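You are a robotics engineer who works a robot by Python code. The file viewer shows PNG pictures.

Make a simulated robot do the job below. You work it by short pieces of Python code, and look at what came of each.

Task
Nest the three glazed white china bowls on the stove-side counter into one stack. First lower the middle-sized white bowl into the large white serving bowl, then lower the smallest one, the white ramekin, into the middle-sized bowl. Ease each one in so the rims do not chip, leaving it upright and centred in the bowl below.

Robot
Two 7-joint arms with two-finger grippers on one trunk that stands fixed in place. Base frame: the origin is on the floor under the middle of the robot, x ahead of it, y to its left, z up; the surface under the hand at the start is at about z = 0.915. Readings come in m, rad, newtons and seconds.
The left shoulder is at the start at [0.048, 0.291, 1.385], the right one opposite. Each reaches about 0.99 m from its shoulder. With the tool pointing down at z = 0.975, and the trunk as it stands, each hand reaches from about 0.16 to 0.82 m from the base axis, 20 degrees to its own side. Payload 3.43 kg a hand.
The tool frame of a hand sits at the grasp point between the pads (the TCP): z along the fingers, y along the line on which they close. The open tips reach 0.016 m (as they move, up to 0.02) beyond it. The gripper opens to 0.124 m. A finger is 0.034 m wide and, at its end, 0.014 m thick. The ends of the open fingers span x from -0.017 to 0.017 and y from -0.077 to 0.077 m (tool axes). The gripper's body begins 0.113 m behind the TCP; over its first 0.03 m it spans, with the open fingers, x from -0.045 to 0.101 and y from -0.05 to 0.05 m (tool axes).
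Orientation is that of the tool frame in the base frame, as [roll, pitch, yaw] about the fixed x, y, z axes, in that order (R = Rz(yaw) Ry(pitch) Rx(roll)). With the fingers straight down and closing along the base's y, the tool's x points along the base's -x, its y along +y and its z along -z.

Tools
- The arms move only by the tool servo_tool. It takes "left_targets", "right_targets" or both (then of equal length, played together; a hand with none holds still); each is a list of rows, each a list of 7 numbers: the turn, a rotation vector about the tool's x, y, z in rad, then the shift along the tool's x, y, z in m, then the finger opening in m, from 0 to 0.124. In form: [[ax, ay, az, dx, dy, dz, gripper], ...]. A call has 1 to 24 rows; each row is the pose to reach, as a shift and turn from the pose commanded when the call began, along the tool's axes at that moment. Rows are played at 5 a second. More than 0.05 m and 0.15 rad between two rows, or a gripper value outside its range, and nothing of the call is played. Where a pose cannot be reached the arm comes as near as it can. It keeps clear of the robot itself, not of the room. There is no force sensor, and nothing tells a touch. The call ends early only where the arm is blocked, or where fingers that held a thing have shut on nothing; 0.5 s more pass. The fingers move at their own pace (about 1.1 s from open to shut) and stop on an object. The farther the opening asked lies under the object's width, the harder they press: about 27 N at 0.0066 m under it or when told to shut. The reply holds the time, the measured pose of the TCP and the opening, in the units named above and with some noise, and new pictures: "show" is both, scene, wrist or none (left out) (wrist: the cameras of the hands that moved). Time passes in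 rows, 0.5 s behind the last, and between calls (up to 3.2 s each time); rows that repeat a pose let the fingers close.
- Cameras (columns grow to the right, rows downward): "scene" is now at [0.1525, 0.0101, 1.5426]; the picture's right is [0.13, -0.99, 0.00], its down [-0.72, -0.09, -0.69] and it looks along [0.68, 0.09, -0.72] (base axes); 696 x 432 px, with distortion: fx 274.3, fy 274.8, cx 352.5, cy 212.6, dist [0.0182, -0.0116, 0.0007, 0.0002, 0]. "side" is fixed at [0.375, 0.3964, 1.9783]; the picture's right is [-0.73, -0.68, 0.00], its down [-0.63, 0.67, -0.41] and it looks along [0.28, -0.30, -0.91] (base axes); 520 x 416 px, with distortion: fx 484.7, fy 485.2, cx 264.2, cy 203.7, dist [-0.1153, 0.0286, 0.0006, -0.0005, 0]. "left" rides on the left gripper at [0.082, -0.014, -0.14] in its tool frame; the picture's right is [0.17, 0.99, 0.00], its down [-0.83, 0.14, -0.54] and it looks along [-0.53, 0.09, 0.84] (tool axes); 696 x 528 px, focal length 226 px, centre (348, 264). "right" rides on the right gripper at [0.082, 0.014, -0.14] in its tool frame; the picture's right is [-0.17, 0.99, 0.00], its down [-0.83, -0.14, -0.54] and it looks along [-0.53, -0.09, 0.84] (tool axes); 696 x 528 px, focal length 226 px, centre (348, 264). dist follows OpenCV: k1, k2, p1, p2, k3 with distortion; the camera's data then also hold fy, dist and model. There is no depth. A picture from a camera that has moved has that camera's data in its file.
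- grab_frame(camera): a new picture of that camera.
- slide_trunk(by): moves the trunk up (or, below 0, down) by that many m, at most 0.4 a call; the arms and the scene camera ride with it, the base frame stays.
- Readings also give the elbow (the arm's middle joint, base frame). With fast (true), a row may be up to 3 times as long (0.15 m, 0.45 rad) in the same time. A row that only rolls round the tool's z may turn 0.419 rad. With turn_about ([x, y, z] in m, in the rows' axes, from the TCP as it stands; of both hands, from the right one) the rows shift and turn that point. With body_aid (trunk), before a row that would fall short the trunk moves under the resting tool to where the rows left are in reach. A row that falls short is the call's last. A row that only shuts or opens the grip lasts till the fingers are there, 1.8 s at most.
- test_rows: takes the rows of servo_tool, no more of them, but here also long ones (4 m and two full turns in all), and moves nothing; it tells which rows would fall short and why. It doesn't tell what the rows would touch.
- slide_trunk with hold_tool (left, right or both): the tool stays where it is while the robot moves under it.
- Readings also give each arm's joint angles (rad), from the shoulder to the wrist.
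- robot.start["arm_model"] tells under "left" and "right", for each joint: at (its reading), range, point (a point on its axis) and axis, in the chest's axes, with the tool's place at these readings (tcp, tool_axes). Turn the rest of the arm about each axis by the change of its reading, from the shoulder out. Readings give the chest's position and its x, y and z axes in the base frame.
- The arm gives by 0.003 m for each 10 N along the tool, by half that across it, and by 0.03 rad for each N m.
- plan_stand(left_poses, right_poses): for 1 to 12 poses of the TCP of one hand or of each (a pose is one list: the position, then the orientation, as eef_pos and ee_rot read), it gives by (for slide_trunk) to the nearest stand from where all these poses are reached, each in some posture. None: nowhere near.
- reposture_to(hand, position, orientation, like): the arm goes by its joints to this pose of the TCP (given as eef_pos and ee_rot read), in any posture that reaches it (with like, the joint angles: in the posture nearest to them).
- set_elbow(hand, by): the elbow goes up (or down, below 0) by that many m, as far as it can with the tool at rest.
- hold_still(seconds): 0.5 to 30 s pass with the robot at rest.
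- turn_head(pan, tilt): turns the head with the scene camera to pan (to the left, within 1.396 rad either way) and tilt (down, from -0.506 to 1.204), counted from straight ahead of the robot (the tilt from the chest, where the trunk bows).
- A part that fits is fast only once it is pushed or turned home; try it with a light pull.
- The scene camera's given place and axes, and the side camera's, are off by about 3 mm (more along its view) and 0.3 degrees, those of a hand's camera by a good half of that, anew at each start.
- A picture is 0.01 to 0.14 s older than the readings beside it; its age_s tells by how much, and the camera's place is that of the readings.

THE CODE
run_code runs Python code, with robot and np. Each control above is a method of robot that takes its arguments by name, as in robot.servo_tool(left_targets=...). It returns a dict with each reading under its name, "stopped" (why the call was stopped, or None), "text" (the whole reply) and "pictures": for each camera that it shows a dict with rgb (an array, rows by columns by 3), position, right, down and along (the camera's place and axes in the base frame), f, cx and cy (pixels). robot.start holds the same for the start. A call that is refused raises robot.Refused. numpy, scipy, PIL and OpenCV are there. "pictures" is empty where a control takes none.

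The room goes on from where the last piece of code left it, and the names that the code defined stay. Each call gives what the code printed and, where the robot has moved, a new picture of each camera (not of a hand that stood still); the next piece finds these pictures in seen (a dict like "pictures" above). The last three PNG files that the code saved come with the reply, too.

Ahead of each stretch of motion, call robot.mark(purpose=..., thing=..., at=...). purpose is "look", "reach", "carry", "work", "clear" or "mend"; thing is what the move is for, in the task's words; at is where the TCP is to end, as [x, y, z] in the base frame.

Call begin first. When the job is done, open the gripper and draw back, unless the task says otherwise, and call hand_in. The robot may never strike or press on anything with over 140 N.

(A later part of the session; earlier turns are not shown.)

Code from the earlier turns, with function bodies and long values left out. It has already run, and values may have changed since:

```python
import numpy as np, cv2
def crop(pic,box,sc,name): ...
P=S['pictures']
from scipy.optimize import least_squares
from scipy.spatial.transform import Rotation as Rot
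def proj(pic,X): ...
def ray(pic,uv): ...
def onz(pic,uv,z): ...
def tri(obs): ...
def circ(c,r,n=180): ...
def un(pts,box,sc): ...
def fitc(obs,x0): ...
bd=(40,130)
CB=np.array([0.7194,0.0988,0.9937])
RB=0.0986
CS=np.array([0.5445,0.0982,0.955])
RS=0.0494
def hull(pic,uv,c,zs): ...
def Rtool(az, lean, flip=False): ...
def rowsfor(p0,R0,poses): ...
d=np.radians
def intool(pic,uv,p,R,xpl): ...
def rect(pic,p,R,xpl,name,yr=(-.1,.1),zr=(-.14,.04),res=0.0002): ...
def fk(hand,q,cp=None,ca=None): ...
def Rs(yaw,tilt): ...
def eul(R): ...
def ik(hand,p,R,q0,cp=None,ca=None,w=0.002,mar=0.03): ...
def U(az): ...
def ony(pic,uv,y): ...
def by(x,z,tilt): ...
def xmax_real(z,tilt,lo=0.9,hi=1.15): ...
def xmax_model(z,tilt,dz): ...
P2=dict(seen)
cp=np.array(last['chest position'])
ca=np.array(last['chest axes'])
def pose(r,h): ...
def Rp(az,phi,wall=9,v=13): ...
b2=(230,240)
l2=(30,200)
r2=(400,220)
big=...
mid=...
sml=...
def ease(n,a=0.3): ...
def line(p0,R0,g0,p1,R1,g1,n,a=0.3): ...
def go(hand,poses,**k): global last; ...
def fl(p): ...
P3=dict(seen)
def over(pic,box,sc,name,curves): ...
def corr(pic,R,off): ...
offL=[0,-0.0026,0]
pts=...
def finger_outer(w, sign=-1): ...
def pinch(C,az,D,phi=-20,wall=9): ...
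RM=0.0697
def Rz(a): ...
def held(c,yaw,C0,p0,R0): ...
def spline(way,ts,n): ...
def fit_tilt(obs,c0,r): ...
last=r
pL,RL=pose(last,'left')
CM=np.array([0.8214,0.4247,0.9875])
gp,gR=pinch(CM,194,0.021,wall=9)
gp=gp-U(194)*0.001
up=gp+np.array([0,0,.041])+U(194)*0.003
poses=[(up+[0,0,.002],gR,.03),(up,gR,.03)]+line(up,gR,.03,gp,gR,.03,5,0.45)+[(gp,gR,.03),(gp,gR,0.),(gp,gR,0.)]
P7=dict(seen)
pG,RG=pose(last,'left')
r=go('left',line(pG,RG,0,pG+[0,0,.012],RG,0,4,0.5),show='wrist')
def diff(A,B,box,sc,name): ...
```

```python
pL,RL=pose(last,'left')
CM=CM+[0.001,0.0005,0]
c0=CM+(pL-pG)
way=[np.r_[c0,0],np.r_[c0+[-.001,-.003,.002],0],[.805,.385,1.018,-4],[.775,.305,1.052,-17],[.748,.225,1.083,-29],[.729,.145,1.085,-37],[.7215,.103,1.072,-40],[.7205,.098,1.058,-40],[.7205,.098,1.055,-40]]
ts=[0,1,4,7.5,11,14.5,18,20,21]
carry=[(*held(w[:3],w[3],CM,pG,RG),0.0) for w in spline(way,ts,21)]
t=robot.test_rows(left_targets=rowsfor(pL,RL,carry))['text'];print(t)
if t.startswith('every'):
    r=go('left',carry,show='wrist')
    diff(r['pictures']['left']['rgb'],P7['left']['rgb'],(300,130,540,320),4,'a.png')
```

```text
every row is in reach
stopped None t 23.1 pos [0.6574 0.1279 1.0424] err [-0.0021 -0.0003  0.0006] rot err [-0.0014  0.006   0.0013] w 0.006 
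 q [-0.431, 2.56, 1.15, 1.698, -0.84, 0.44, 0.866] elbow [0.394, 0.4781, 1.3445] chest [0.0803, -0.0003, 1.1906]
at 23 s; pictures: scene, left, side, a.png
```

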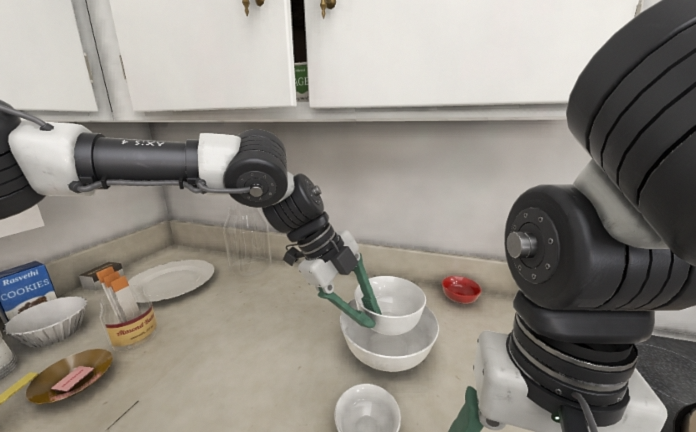

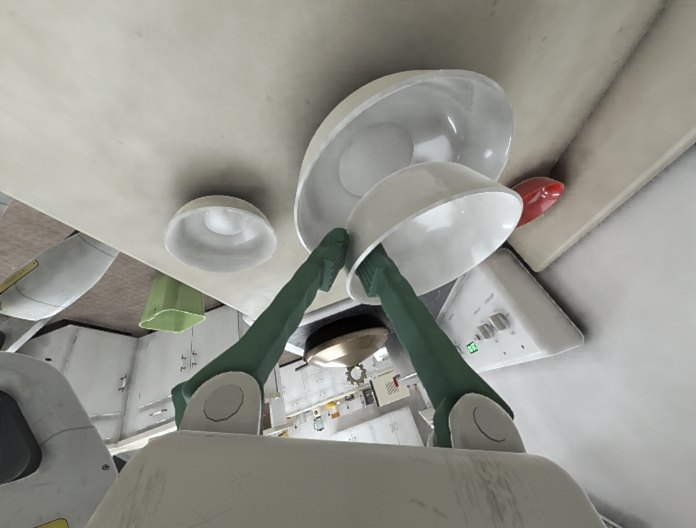

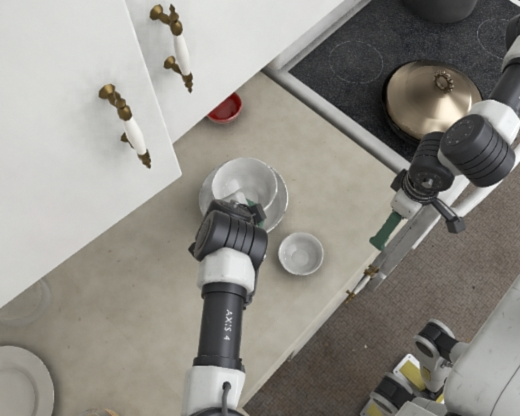

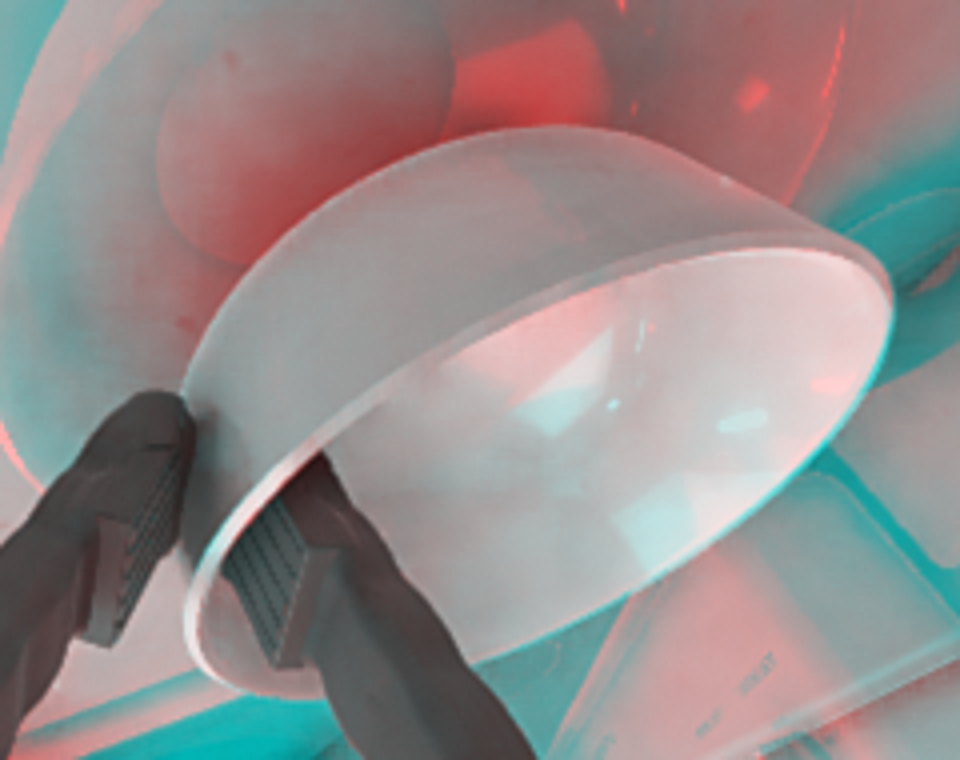

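```python
P8=dict(seen);pL,RL=pose(last,'left')
cin=RG.T@(CM-pG);cm=pL+RL@cin;print(cm)
over(corr(P8['left'],RL,offL),(280,55,540,315),4,'a.png',[(circ(CB,RB,90),(255,0,0)),(circ(cm,RM,90),(0,0,255))])
over(P8['scene'],(325,265,455,385),8,'b.png',[(circ(CB,RB,90),(255,0,0)),(circ(cm,RM,90),(0,0,255))])
over(P8['side'],(185,145,305,255),8,'c.png',[(circ(CB,RB,90),(255,0,0)),(circ(cm,RM,90),(0,0,255))])
```

```text
[0.7184 0.0978 1.0557]
at 23 s; pictures: a.png, b.png, c.png
```

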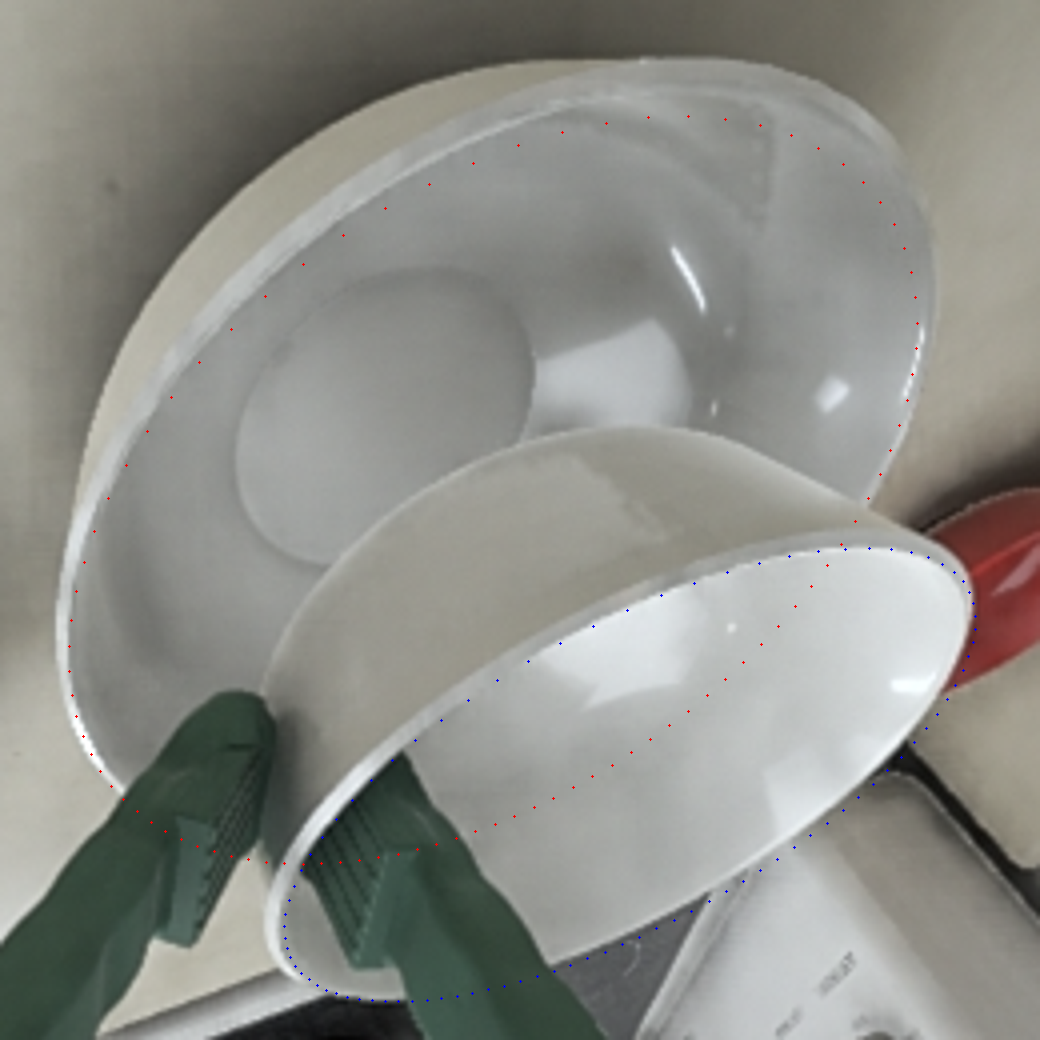

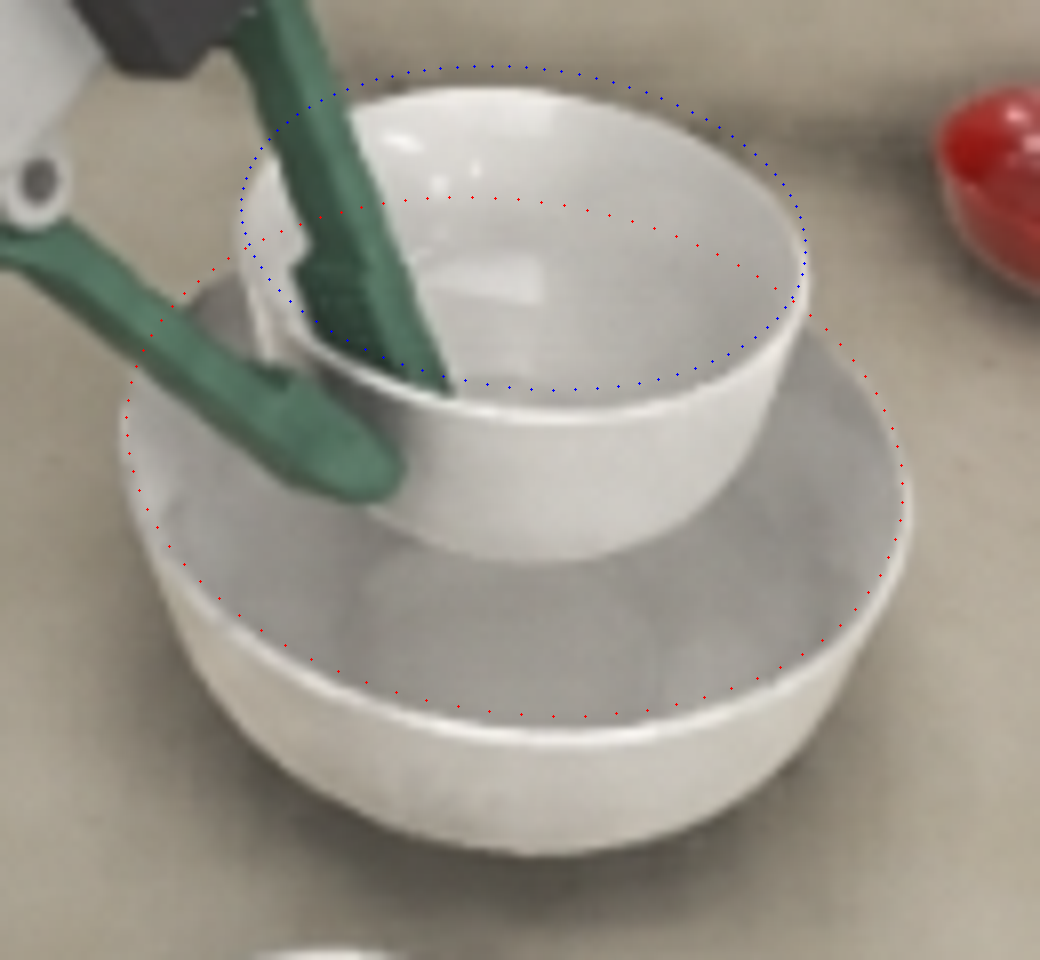

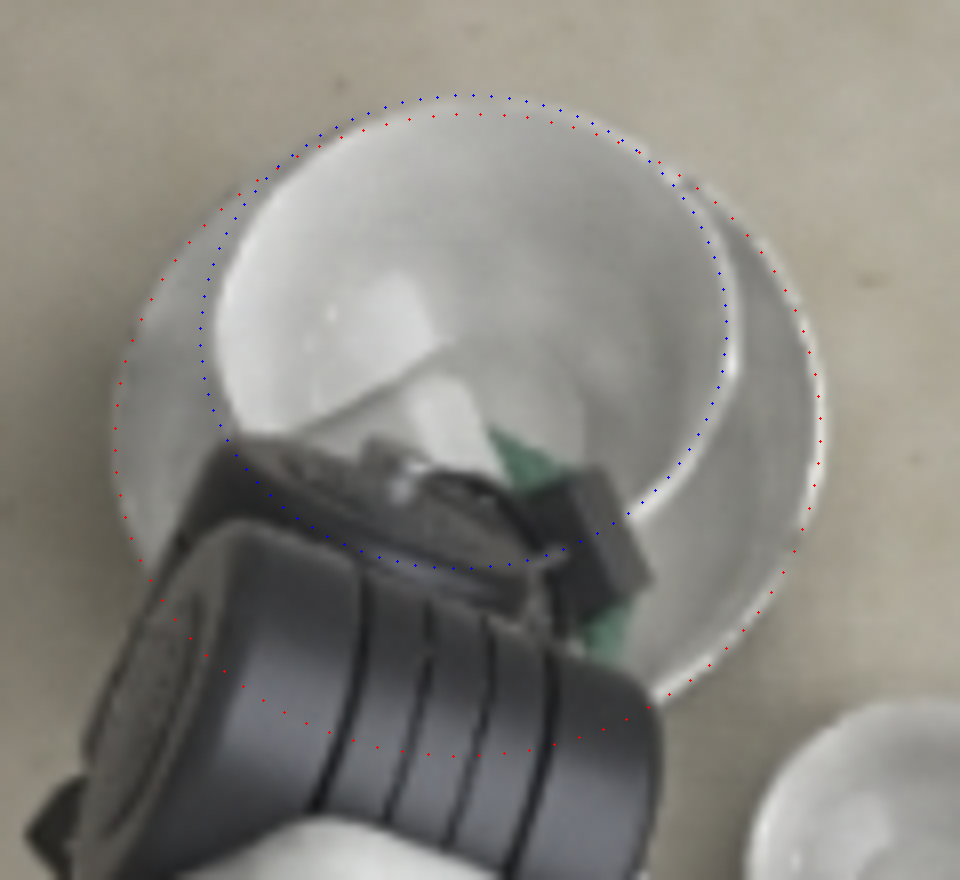

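```python
big+= [(P8['left'],un([(57,630),(70,525),(115,430),(190,328),(290,222),(400,147),(520,92),(640,61),(740,62),(830,90),(895,145),(930,220),(936,300),(912,410),(870,495),(72,725),(105,780)],(280,55),4))]
now=[(P8['left'],un([(266,925),(285,860),(335,795),(420,714),(520,645),(640,585),(760,544),(860,529),(930,541),(965,575),(971,615),(945,688),(880,768),(790,840),(680,908),(570,956),(370,1000),(295,983)],(280,55),4)),
 (P8['scene'],un([(237,240),(262,168),(370,103),(480,86),(600,101),(700,140),(775,200),(810,275),(780,350),(690,405),(560,423),(440,406),(330,362)],(325,265),8)),
 (P8['side'],un([(215,335),(235,240),(300,160),(385,113),(480,100),(580,120),(660,168),(720,240),(743,325),(725,420),(665,503),(230,420)],(185,145),8))]
mid1=mid+[(P3['left'],pts)]
def camname(pic):
    if abs(pic['f']-274.3)<1:return 0
    if abs(pic['f']-484.7)<1:return 1
    return 3 if any(pic is X.get('right') for X in allP) else 2
allP=[P,P2]
def adj(pic,e):
    M=np.stack([pic['right'],pic['down'],pic['along']],1);q=dict(pic)
    q['position']=pic['position']+M@e[:3];M=M@Rot.from_rotvec(e[3:]).as_matrix()
    q['right'],q['down'],q['along']=M.T;return q
def pixres(pic,uv,c,r):
    C=proj(pic,circ(c,r,360));T=np.roll(C,-1,0)-np.roll(C,1,0);T/=np.linalg.norm(T,axis=1,keepdims=True)
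    i=np.argmin(((uv[:,None]-C[None])**2).sum(-1),1);dd=uv-C[i];return dd[:,0]*T[i,1]-dd[:,1]*T[i,0]
def bundle(sets,rad0):
    # sets: (obs, centre0, radius index)
    pics=[]
    for o,_,_ in sets:
        for p_,_ in o:
            if not any(p_ is x for x in pics):pics.append(p_)
    n=len(sets);sg=np.array([[.003,.003,.005,.005,.005,.005]]*2+[[.0018,.0018,.0025,.003,.003,.003]]*2)
    def f(v):
        cs=v[:3*n].reshape(n,3);rs=v[3*n:3*n+len(rad0)];k=3*n+len(rad0);E=v[k:k+24].reshape(4,6);F=v[k+24:].reshape(-1,6)
        out=[(E/sg).ravel(),(F/[.001,.001,.001,.002,.002,.002]).ravel()]
        ad=[adj(p_,E[camname(p_)]+(F[j] if camname(p_)!=1 else 0)) for j,p_ in enumerate(pics)]
        for (o,_,ri),c in zip(sets,cs):
            for p_,uv in o: out.append(pixres(ad[[p_ is x for x in pics].index(True)],uv,c,rs[ri])/0.7)
        return np.concatenate(out)
    v0=np.r_[np.concatenate([s[1] for s in sets]),rad0,np.zeros(24+6*len(pics))]
    s=least_squares(f,v0,x_scale=0.003,diff_step=None,max_nfev=15)
    k=3*n+len(rad0);return s.x[:3*n].reshape(n,3),s.x[3*n:k],s.x[k:k+24].reshape(4,6),s.fun.std()
out=bundle([(big,CB,0),(mid1,np.array([.835,.43,.987]),1),(sml,CS,2),(now,cm,1)],[RB,RM,RS]);print(*out,sep='\n')
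E=out[2]
print('big floor',fitc([(adj(P['side'],E[1]),un([(749,318),(770,272),(820,253),(870,272),(890,318),(870,362),(820,383),(770,364)],bd,4)),
 (adj(P8['left'],E[2]),un([(236,460),(260,375),(330,300),(430,268),(500,298),(534,370),(524,430),(260,530),(320,564)],(280,55),4)),
 (adj(P2['scene'],E[0]),un([(695,510),(720,476),(780,459),(840,473),(880,510)],b2,5))],[.72,.1,.93,.04]))
```

```text
[[0.7215 0.1002 0.9925]
 [0.8373 0.4287 0.9869]
 [0.5458 0.1002 0.9568]
 [0.7168 0.0982 1.0542]]
[0.0985 0.0691 0.049 ]
[[-0.0016 -0.0012  0.0064  0.0016  0.0019 -0.0007]
 [-0.0009 -0.0005  0.0005 -0.0018 -0.0018 -0.0013]
 [-0.0001 -0.0011  0.0047 -0.0023 -0.0016  0.002 ]
 [ 0.001   0.0021 -0.0003 -0.0014 -0.0001 -0.0016]]
0.572329288277744
big floor (array([0.7224, 0.0992, 0.9233, 0.0422]), np.float64(0.0007859492921896908))
at 23 s; pictures: none, as the robot has not moved
```

```python
CB=out[0][0].copy();CS=out[0][2].copy();cm=out[0][3].copy();RB,RM,RS=out[1]
print('foot',np.linalg.norm(onz(adj(P2['right'],E[3]),un([(815,556),(860,523),(910,505)],r2,4),0.915)[:,:2]-out[0][1][:2],axis=1),
      np.linalg.norm(onz(adj(P2['left'],E[2]),un([(1160,677),(1190,672),(1225,680)],l2,4),0.915)[:,:2]-out[0][1][:2],axis=1))
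print('tilt now',fit_tilt([(adj(p_,E[camname(p_)]),uv) for p_,uv in now],cm,RM), np.degrees((RL@RG.T)[:2,2]))
HM=0.0719;RF=0.032;ZF=0.9222
def gap_big(p,R,w):
    X=p+finger_outer(w)@R.T-CB;rr=np.linalg.norm(X[:,:2],axis=1)
    m=X[:,2]<0;sgn=1 if (not m.any() or rr[m].max()<RB-0.0018) else -1
    return sgn*np.hypot(rr-(RB-0.0018),X[:,2]+0.0018).min()-0.0018
def place(th,off,azt=150,yaw=0):
    Q=Rot.from_rotvec(np.cross([0,0,1],-U(azt+yaw))*d(th)).as_matrix()@Rz(yaw)
    foot=np.r_[CB[:2],ZF+RF*np.sin(d(th))]-U(azt+yaw)*off
    c=foot+Q@[0,0,HM]
    return c+Q@(pL-cm),Q@RL
for th in(0,2,3,4):
    for off in (0,.002,.004):
        p,R=place(th,off);print(th,off,p,[round(gap_big(p,R,w)*1000,1) for w in(.006,.0125)],robot.test_rows(left_targets=rowsfor(pL,RL,[(p,R,0),(p+[-.01,.005,.03],R,0)]))['text'][:110])
```

```text
foot [0.0283 0.0248 0.0293] [0.0301 0.0277 0.0258]
tilt now (array([0.7165, 0.0986, 1.0541]), array([-0.3335, -0.4359]), np.float64(0.0007237738023120612)) [-0.2139 -0.2745]
0 0 [0.6621 0.1299 0.9823] [np.float64(-2.5), np.float64(-3.6)] every row is in reach
0 0.002 [0.6638 0.1289 0.9823] [np.float64(-3.4), np.float64(-2.1)] every row is in reach
0 0.004 [0.6656 0.1279 0.9823] [np.float64(-2.0), np.float64(-3.2)] every row is in reach
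2 0 [0.664  0.1288 0.9857] [np.float64(-0.4), np.float64(-2.8)] every row is in reach
2 0.002 [0.6657 0.1278 0.9857] [np.float64(1.3), np.float64(-1.1)] every row is in reach
2 0.004 [0.6674 0.1268 0.9857] [np.float64(2.9), np.float64(0.6)] every row is in reach
3 0 [0.6649 0.1283 0.9874] [np.float64(1.9), np.float64(-0.4)] every row is in reach
3 0.002 [0.6666 0.1273 0.9874] [np.float64(3.5), np.float64(1.2)] left hand would fall short: row 1 (row 1: joint 2 at its end (1 is at the shoulder); short by 0.004 m and 0.0 
3 0.004 [0.6684 0.1263 0.9874] [np.float64(5.2), np.float64(2.8)] left hand would fall short: row 1 (row 1: joint 2 at its end (1 is at the shoulder); short by 0.009 m and 0.01
4 0 [0.6659 0.1277 0.989 ] [np.float64(4.2), np.float64(1.7)] left hand would fall short: row 1 (row 1: joint 2 at its end (1 is at the shoulder); short by 0.013 m and 0.01
4 0.002 [0.6676 0.1267 0.989 ] [np.float64(5.8), np.float64(3.4)] left hand would fall short: row 1 (row 1: joint 2 at its end (1 is at the shoulder); short by 0.01 m and 0.017
4 0.004 [0.6693 0.1257 0.989 ] [np.float64(7.4), np.float64(5.1)] left hand would fall short: row 1 (row 1: joint 2 at its end (1 is at the shoulder); short by 0.021 m and 0.01
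at 23 s; pictures: scene, side
```

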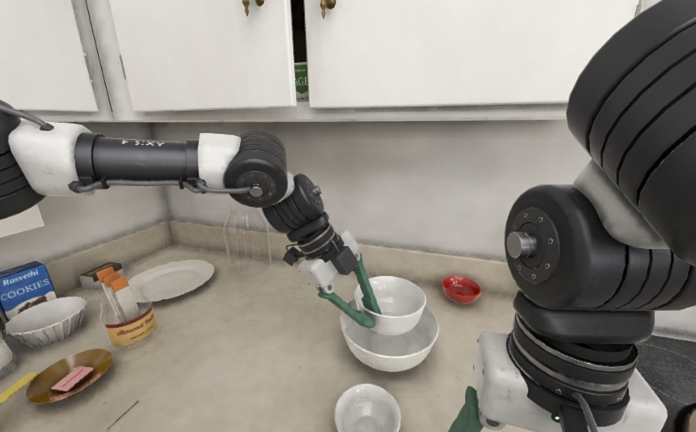

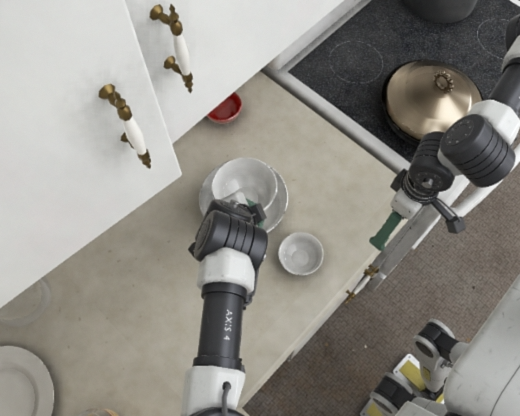

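```python
RF=0.029
n0=(RL@RG.T)[:,2];Lv=Rot.from_rotvec(np.cross(n0,[0,0,1])).as_matrix()
pH,RH=pL.copy(),RL.copy()
def place(th,off,azt=150,yaw=0,dz=0):
    Q=Rot.from_rotvec(np.cross([0,0,1],-U(azt+yaw))*d(th)).as_matrix()@Rz(yaw)
    foot=np.r_[CB[:2],ZF+RF*np.sin(d(th))+dz]-U(azt+yaw)*off
    c=foot+Q@[0,0,HM]
    return c+Q@Lv@(pH-cm),Q@Lv@RH
q0=np.array(last['left_joint angles'])
for yaw in(-8,-4,0,4):
  for th,off in((2.5,.003),(3,.002),(3,.003),(3.5,.002)):
    p,R=place(th,off,yaw=yaw)
    q,e=ik('left',p,R,q0,cp,ca,mar=0.005,w=0.0005)
    print(yaw,th,off,q.round(2),round(e,4),[float(round(gap_big(p,R,w)*1000,1)) for w in(.006,.0125)],robot.test_rows(left_targets=rowsfor(pL,RL,line(pL,RL,0,p,R,0,10)))['text'][:130])
```

```text
-8 2.5 0.003 [-0.76  2.56  1.5   1.52 -1.15  0.37  0.49] 0.0041 [3.2, 0.8] left hand would fall short: row 8, 9, 10 (row 8: joint 2 at its end (1 is at the shoulder); short by 0.005 m and 0.017 rad; anothe
-8 3 0.002 [-0.75  2.56  1.5   1.52 -1.16  0.38  0.49] 0.0056 [3.5, 1.1] left hand would fall short: row 8, 9, 10 (row 8: joint 2 at its end (1 is at the shoulder); short by 0.008 m and 0.017 rad; anothe
-8 3 0.003 [-0.75  2.56  1.5   1.52 -1.16  0.37  0.49] 0.0063 [4.3, 1.9] left hand would fall short: row 8, 9, 10 (row 8: joint 2 at its end (1 is at the shoulder); short by 0.007 m and 0.017 rad; anothe
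-8 3.5 0.002 [-0.75  2.56  1.5   1.52 -1.16  0.38  0.5 ] 0.0079 [4.6, 2.2] left hand would fall short: row 7, 8, 9, 10 (row 7: joint 2 at its end (1 is at the shoulder); short by 0.007 m and 0.017 rad; ano
-4 2.5 0.003 [-0.76  2.56  1.51  1.55 -1.15  0.33  0.59] 0.0012 [3.2, 0.8] every row is in reach
-4 3 0.002 [-0.75  2.56  1.51  1.55 -1.15  0.33  0.59] 0.0027 [3.5, 1.1] left hand would fall short: row 9, 10 (row 9: joint 2 at its end (1 is at the shoulder); short by 0.005 m and 0.0 rad; another pos
-4 3 0.003 [-0.75  2.56  1.51  1.55 -1.15  0.33  0.59] 0.0034 [4.3, 1.9] left hand would fall short: row 8, 9, 10 (row 8: joint 2 at its end (1 is at the shoulder); short by 0.004 m and 0.0 rad; another 
-4 3.5 0.002 [-0.75  2.56  1.51  1.55 -1.16  0.34  0.59] 0.0049 [4.6, 2.2] left hand would fall short: row 8, 9, 10 (row 8: joint 2 at its end (1 is at the shoulder); short by 0.007 m and 0.017 rad; anothe
0 2.5 0.003 [-0.7   2.56  1.41  1.61 -1.06  0.32  0.72] 0.0 [3.2, 0.8] every row is in reach
0 3 0.002 [-0.75  2.56  1.51  1.59 -1.15  0.29  0.68] 0.0007 [3.5, 1.1] every row is in reach
0 3 0.003 [-0.76  2.56  1.51  1.59 -1.15  0.29  0.68] 0.0014 [4.3, 1.9] every row is in reach
0 3.5 0.002 [-0.75  2.56  1.51  1.58 -1.15  0.29  0.68] 0.0029 [4.6, 2.2] left hand would fall short: row 9, 10 (row 9: joint 2 at its end (1 is at the shoulder); short by 0.006 m and 0.0 rad; another pos
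4 2.5 0.003 [-0.67  2.56  1.37  1.65 -1.02  0.28  0.83] 0.0 [3.2, 0.8] every row is in reach
4 3 0.002 [-0.73  2.56  1.48  1.63 -1.11  0.26  0.79] 0.0 [3.5, 1.1] every row is in reach
4 3 0.003 [-0.76  2.56  1.52  1.62 -1.14  0.24  0.78] 0.0005 [4.3, 1.9] every row is in reach
4 3.5 0.002 [-0.76  2.56  1.52  1.62 -1.15  0.25  0.78] 0.0019 [4.6, 2.2] every row is in reach
at 23 s; pictures: scene, side
```

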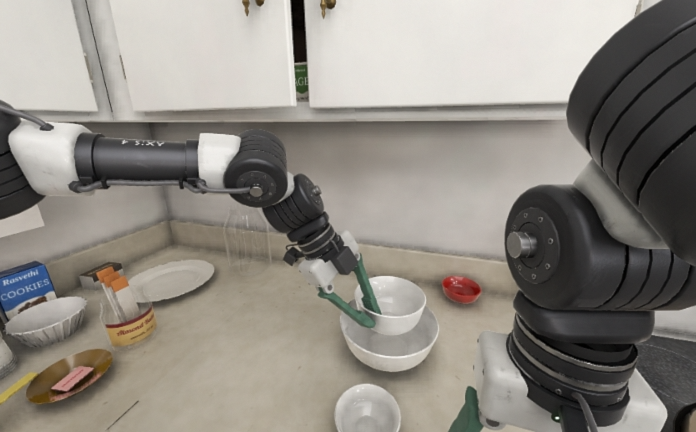

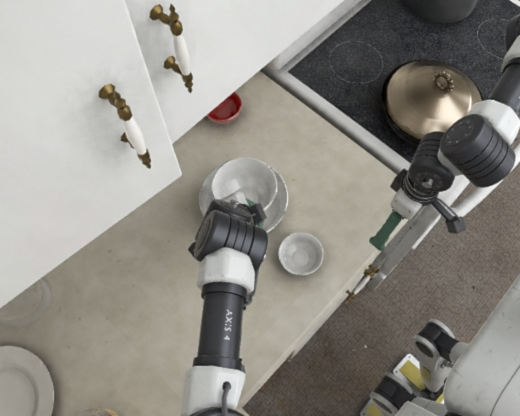

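```python
pP,RP=place(2.6,.003,yaw=4)
robot.mark(purpose="carry",thing="middle-sized white bowl",at=fl(pP))
r=go('left',line(pL,RL,0,pP+[0,0,.004],RP,0,10,0.45),show='both')
P9=r['pictures'];pL,RL=pose(last,'left')
diff(P9['left']['rgb'],P8['left']['rgb'],(270,100,570,340),4,'a.png')
cnow=pL+RL@RH.T@(cm-pH);print(cnow,gap_big(pL,RL,.006))
over(adj(P9['scene'],E[0]),(315,275,455,385),8,'b.png',[(circ(CB,RB,90),(255,0,0)),(pL+finger_outer(.006)[::4]@RL.T,(0,0,255))])
```

```text
stopped None t 25.5 pos [0.6648 0.1235 0.9892] err [-0.0006  0.0004 -0.0015] rot err [ 0.004  -0.006   0.0046] w 0.006 
 q [-0.679, 2.56, 1.398, 1.642, -1.044, 0.288, 0.812] elbow [0.4218, 0.4764, 1.2725] chest [0.0801, -0.0003, 1.1909]
[0.7264 0.0975 0.9978] 0.004370790897638449
at 25 s; pictures: scene, left, side, a.png, b.png
```

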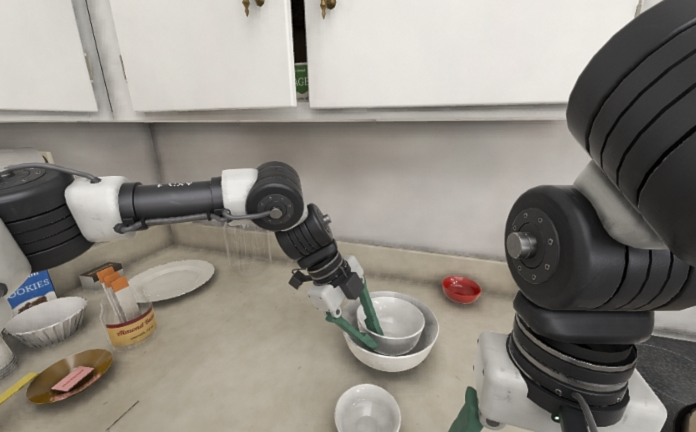

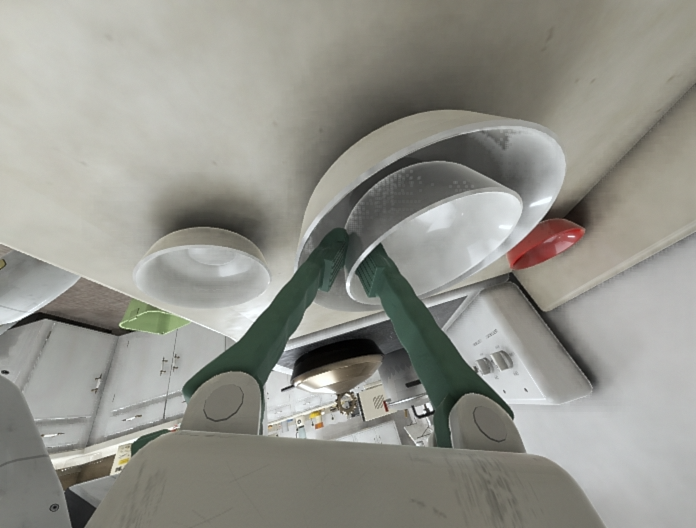

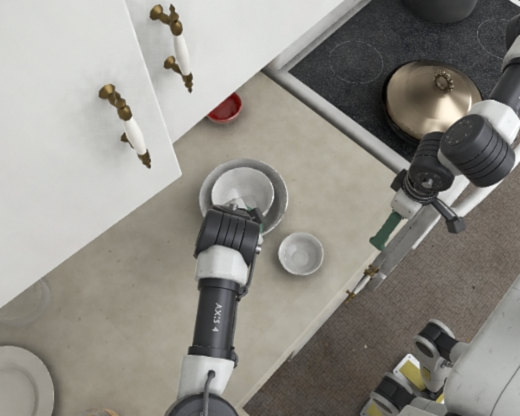

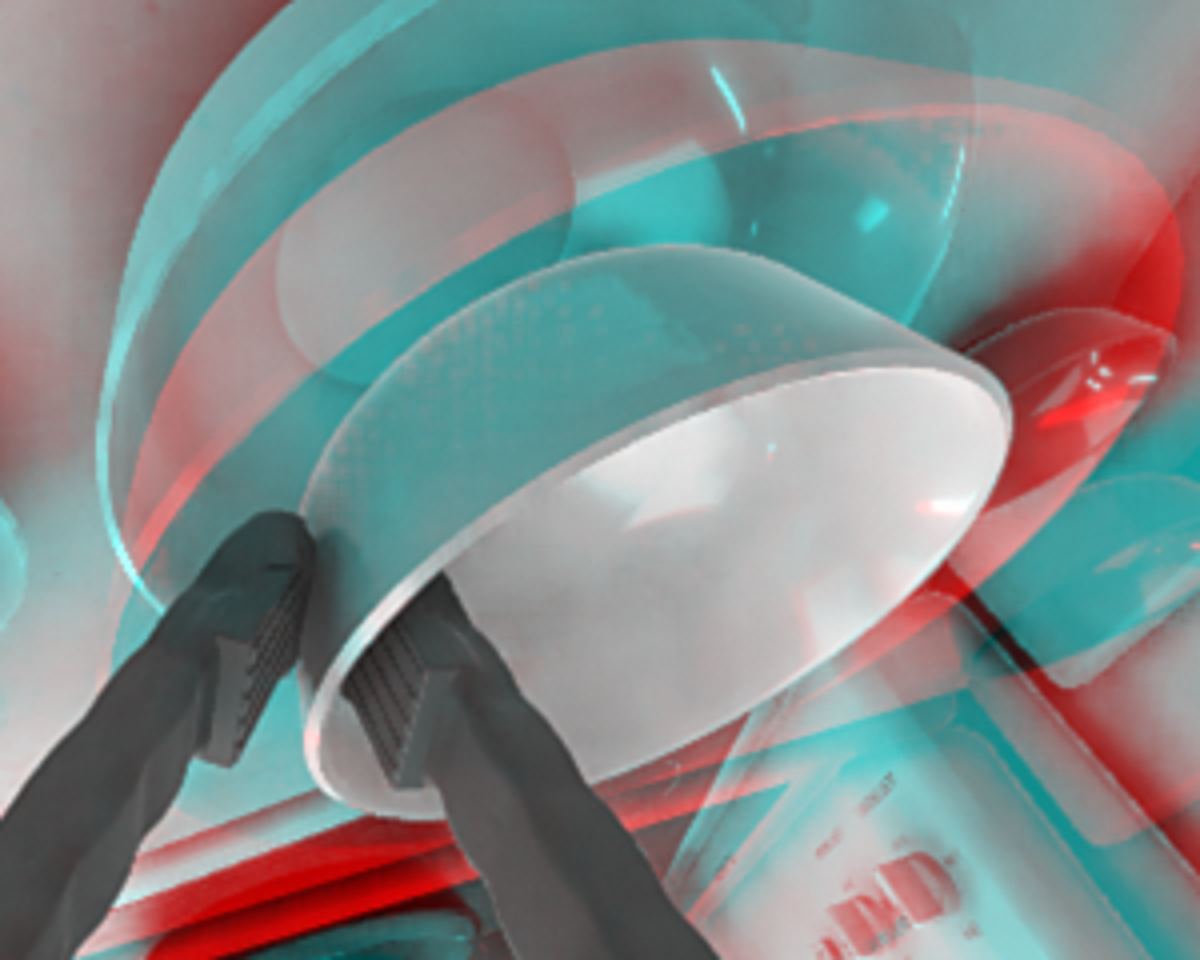

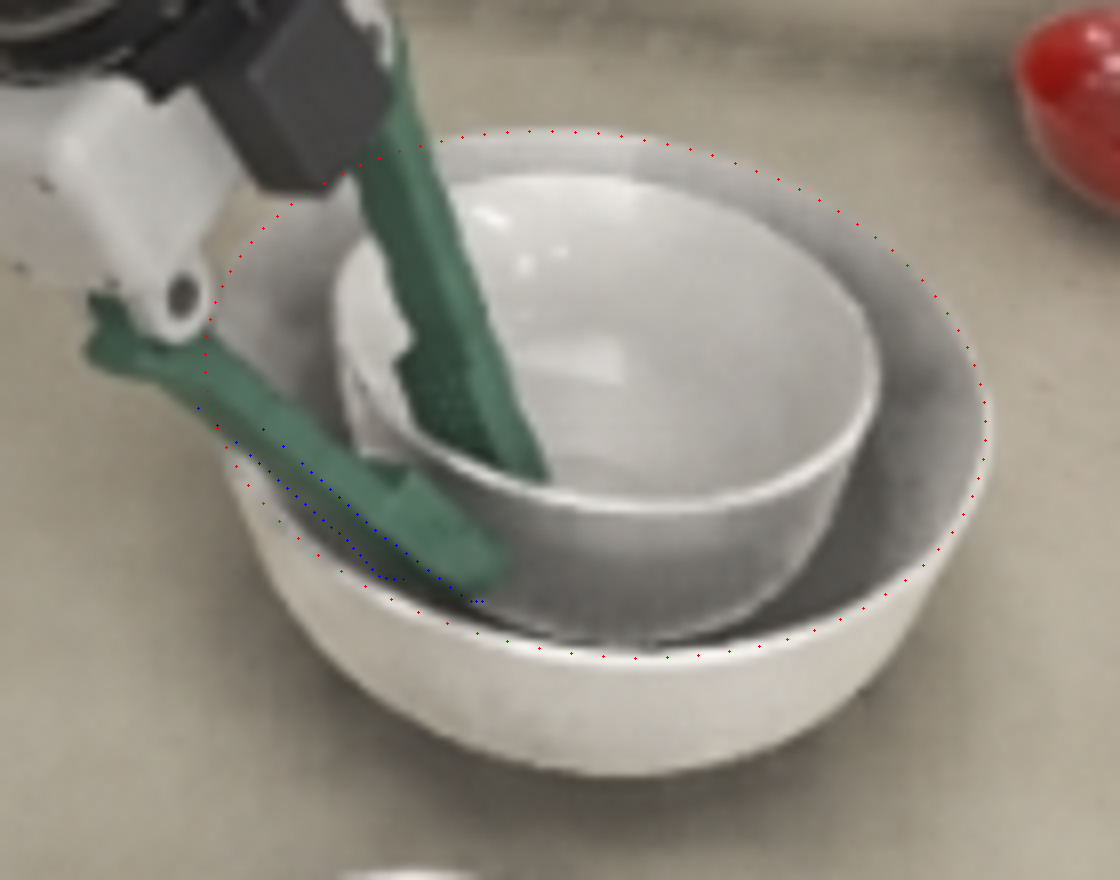

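```python
def edge_pos(img,a,b,n=400):
    from scipy.ndimage import map_coordinates,gaussian_filter1d
    a=np.array(a,float);b=np.array(b,float);L=np.linalg.norm(b-a);u=(b-a)/L;v=np.array([-u[1],u[0]]);t=np.linspace(0,L,n)
    pr=np.mean([map_coordinates(img[...,1].astype(float),(a+k*v+t[:,None]*u)[:,::-1].T,order=3) for k in range(-3,4)],0)
    g=np.abs(gaussian_filter1d(pr,n/L*0.7,order=1));return round(float(t[np.argmax(g)]),2)
segs=[((470,262),(478,271)),((500,233),(509,241)),((440,281),(445,291))]
r=go('left',line(pL,RL,0,pL+[0,0,-.003],RL,0,3,0.5),show='both')
P10=r['pictures'];pL,RL=pose(last,'left')
for X in (P7,P8,P9,P10):print([edge_pos(X['left']['rgb'],*s) for s in segs])
diff(P10['left']['rgb'],P9['left']['rgb'],(270,100,570,340),4,'a.png')
diff(P10['scene']['rgb'],P9['scene']['rgb'],(315,275,455,385),8,'b.png')
print(pL+RL@RH.T@(cm-pH))
```

```text
stopped None t 26.2 pos [0.6658 0.1234 0.9865] err [ 0.001  -0.0001  0.0003] rot err [-0.0047  0.0006  0.0012] w 0.006 
 q [-0.682, 2.56, 1.396, 1.644, -1.038, 0.284, 0.812] elbow [0.4221, 0.4747, 1.2715] chest [0.0802, -0.0003, 1.1909]
[7.27, 9.78, 5.72]
[5.64, 8.3, 4.76]
[5.25, 7.67, 4.4]
[5.49, 7.82, 4.51]
[0.7274 0.0974 0.9954]
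at 26 s; pictures: scene, side, a.png, b.png
```

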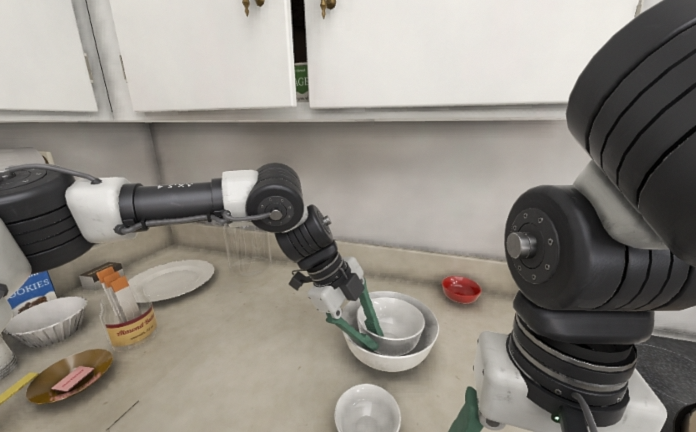

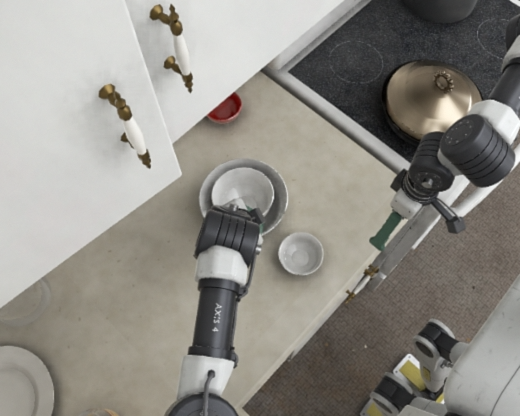

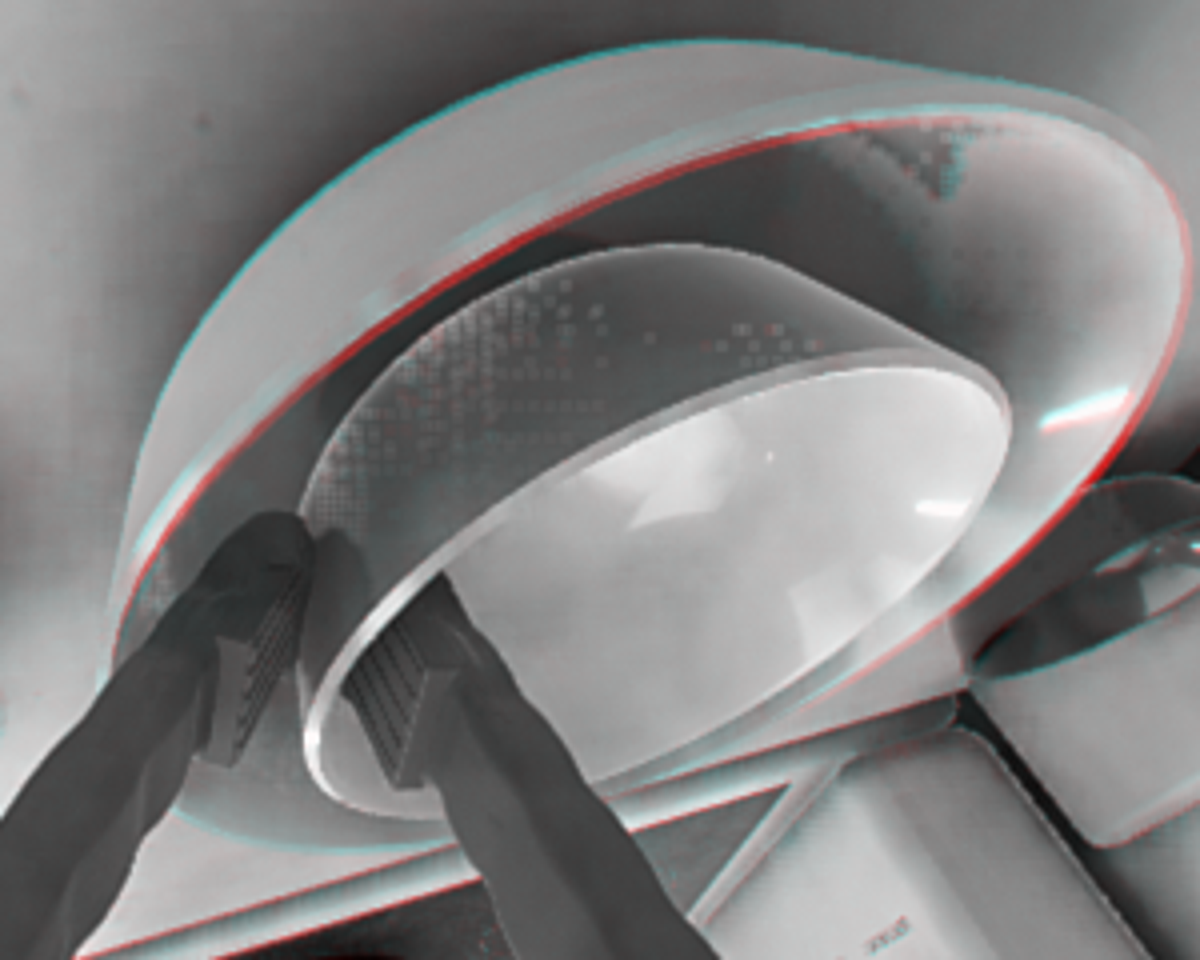

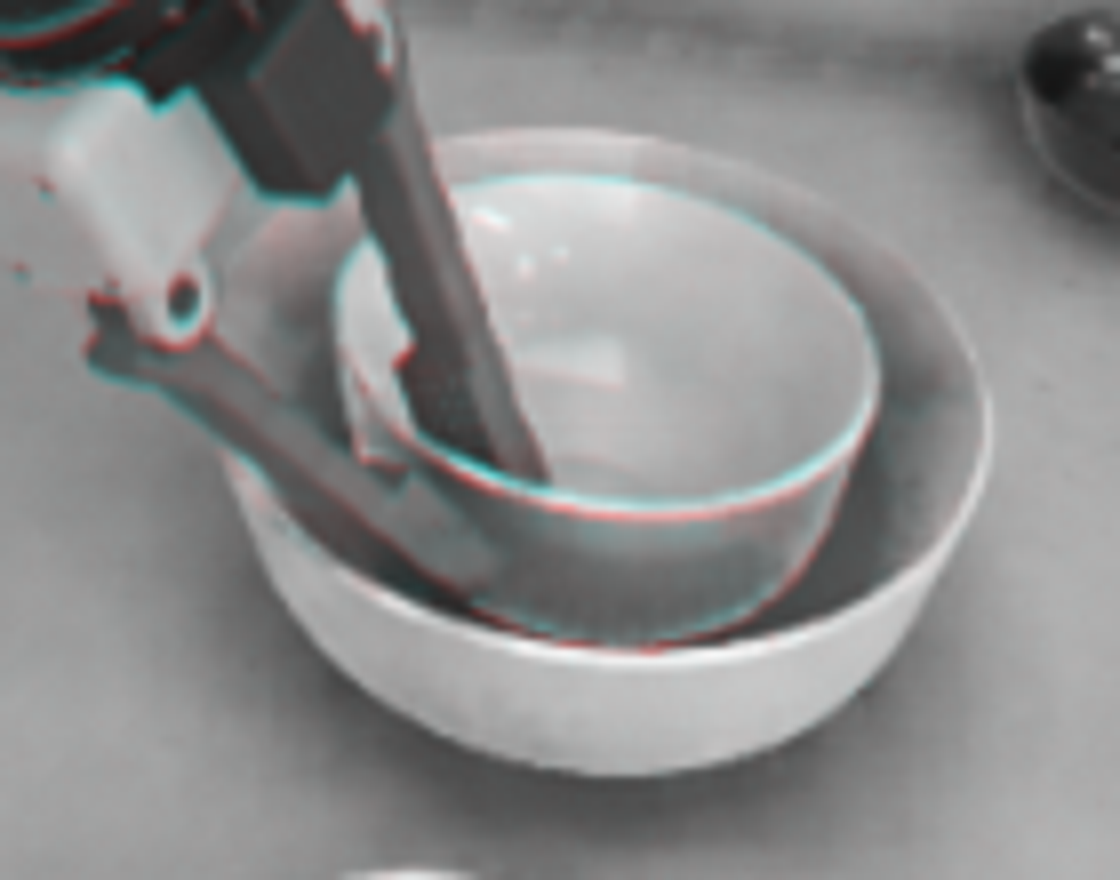

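```python
r=go('left',line(pL,RL,0,pL+[0,0,-.0015],RL,0,2,0.5),show='both')
P11=r['pictures'];pL,RL=pose(last,'left')
e10=np.array([edge_pos(P10['left']['rgb'],*s) for s in segs]);e11=np.array([edge_pos(P11['left']['rgb'],*s) for s in segs]);print(e10,e11,gap_big(pL,RL,.006))
if (e11-e10).mean()>0.3:
    robot.mark(purpose="clear",thing="middle-sized white bowl",at=[0.55,0.36,1.09])
    pin=pL-U(154)*0.001
    r=go('left',[(pin,RL,0.0125)],show='both');P12=r['pictures']
    diff(P12['left']['rgb'],P11['left']['rgb'],(270,100,570,340),4,'a.png')
    diff(P12['scene']['rgb'],P9['scene']['rgb'],(315,275,455,385),8,'b.png')
```

```text
stopped None t 26.8 pos [0.6649 0.124  0.9851] err [-0.0009  0.0006  0.0001] rot err [ 0.0003  0.0006 -0.0018] w 0.006 
 q [-0.684, 2.557, 1.395, 1.648, -1.033, 0.279, 0.812] elbow [0.4215, 0.4796, 1.2713] chest [0.0799, -0.0003, 1.1909]
[5.49 7.82 4.51] [7.18 9.72 5.83] 0.0017346808645996134
stopped None t 27.6 pos [0.6669 0.1225 0.9856] err [ 0.0011 -0.0011  0.0005] rot err [-0.0048  0.0016 -0.0074] w 0.0128 
 q [-0.684, 2.559, 1.395, 1.646, -1.033, 0.276, 0.82] elbow [0.4237, 0.4768, 1.2698] chest [0.0801, -0.0004, 1.1909]
at 28 s; pictures: scene, left, side, a.png, b.png
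```

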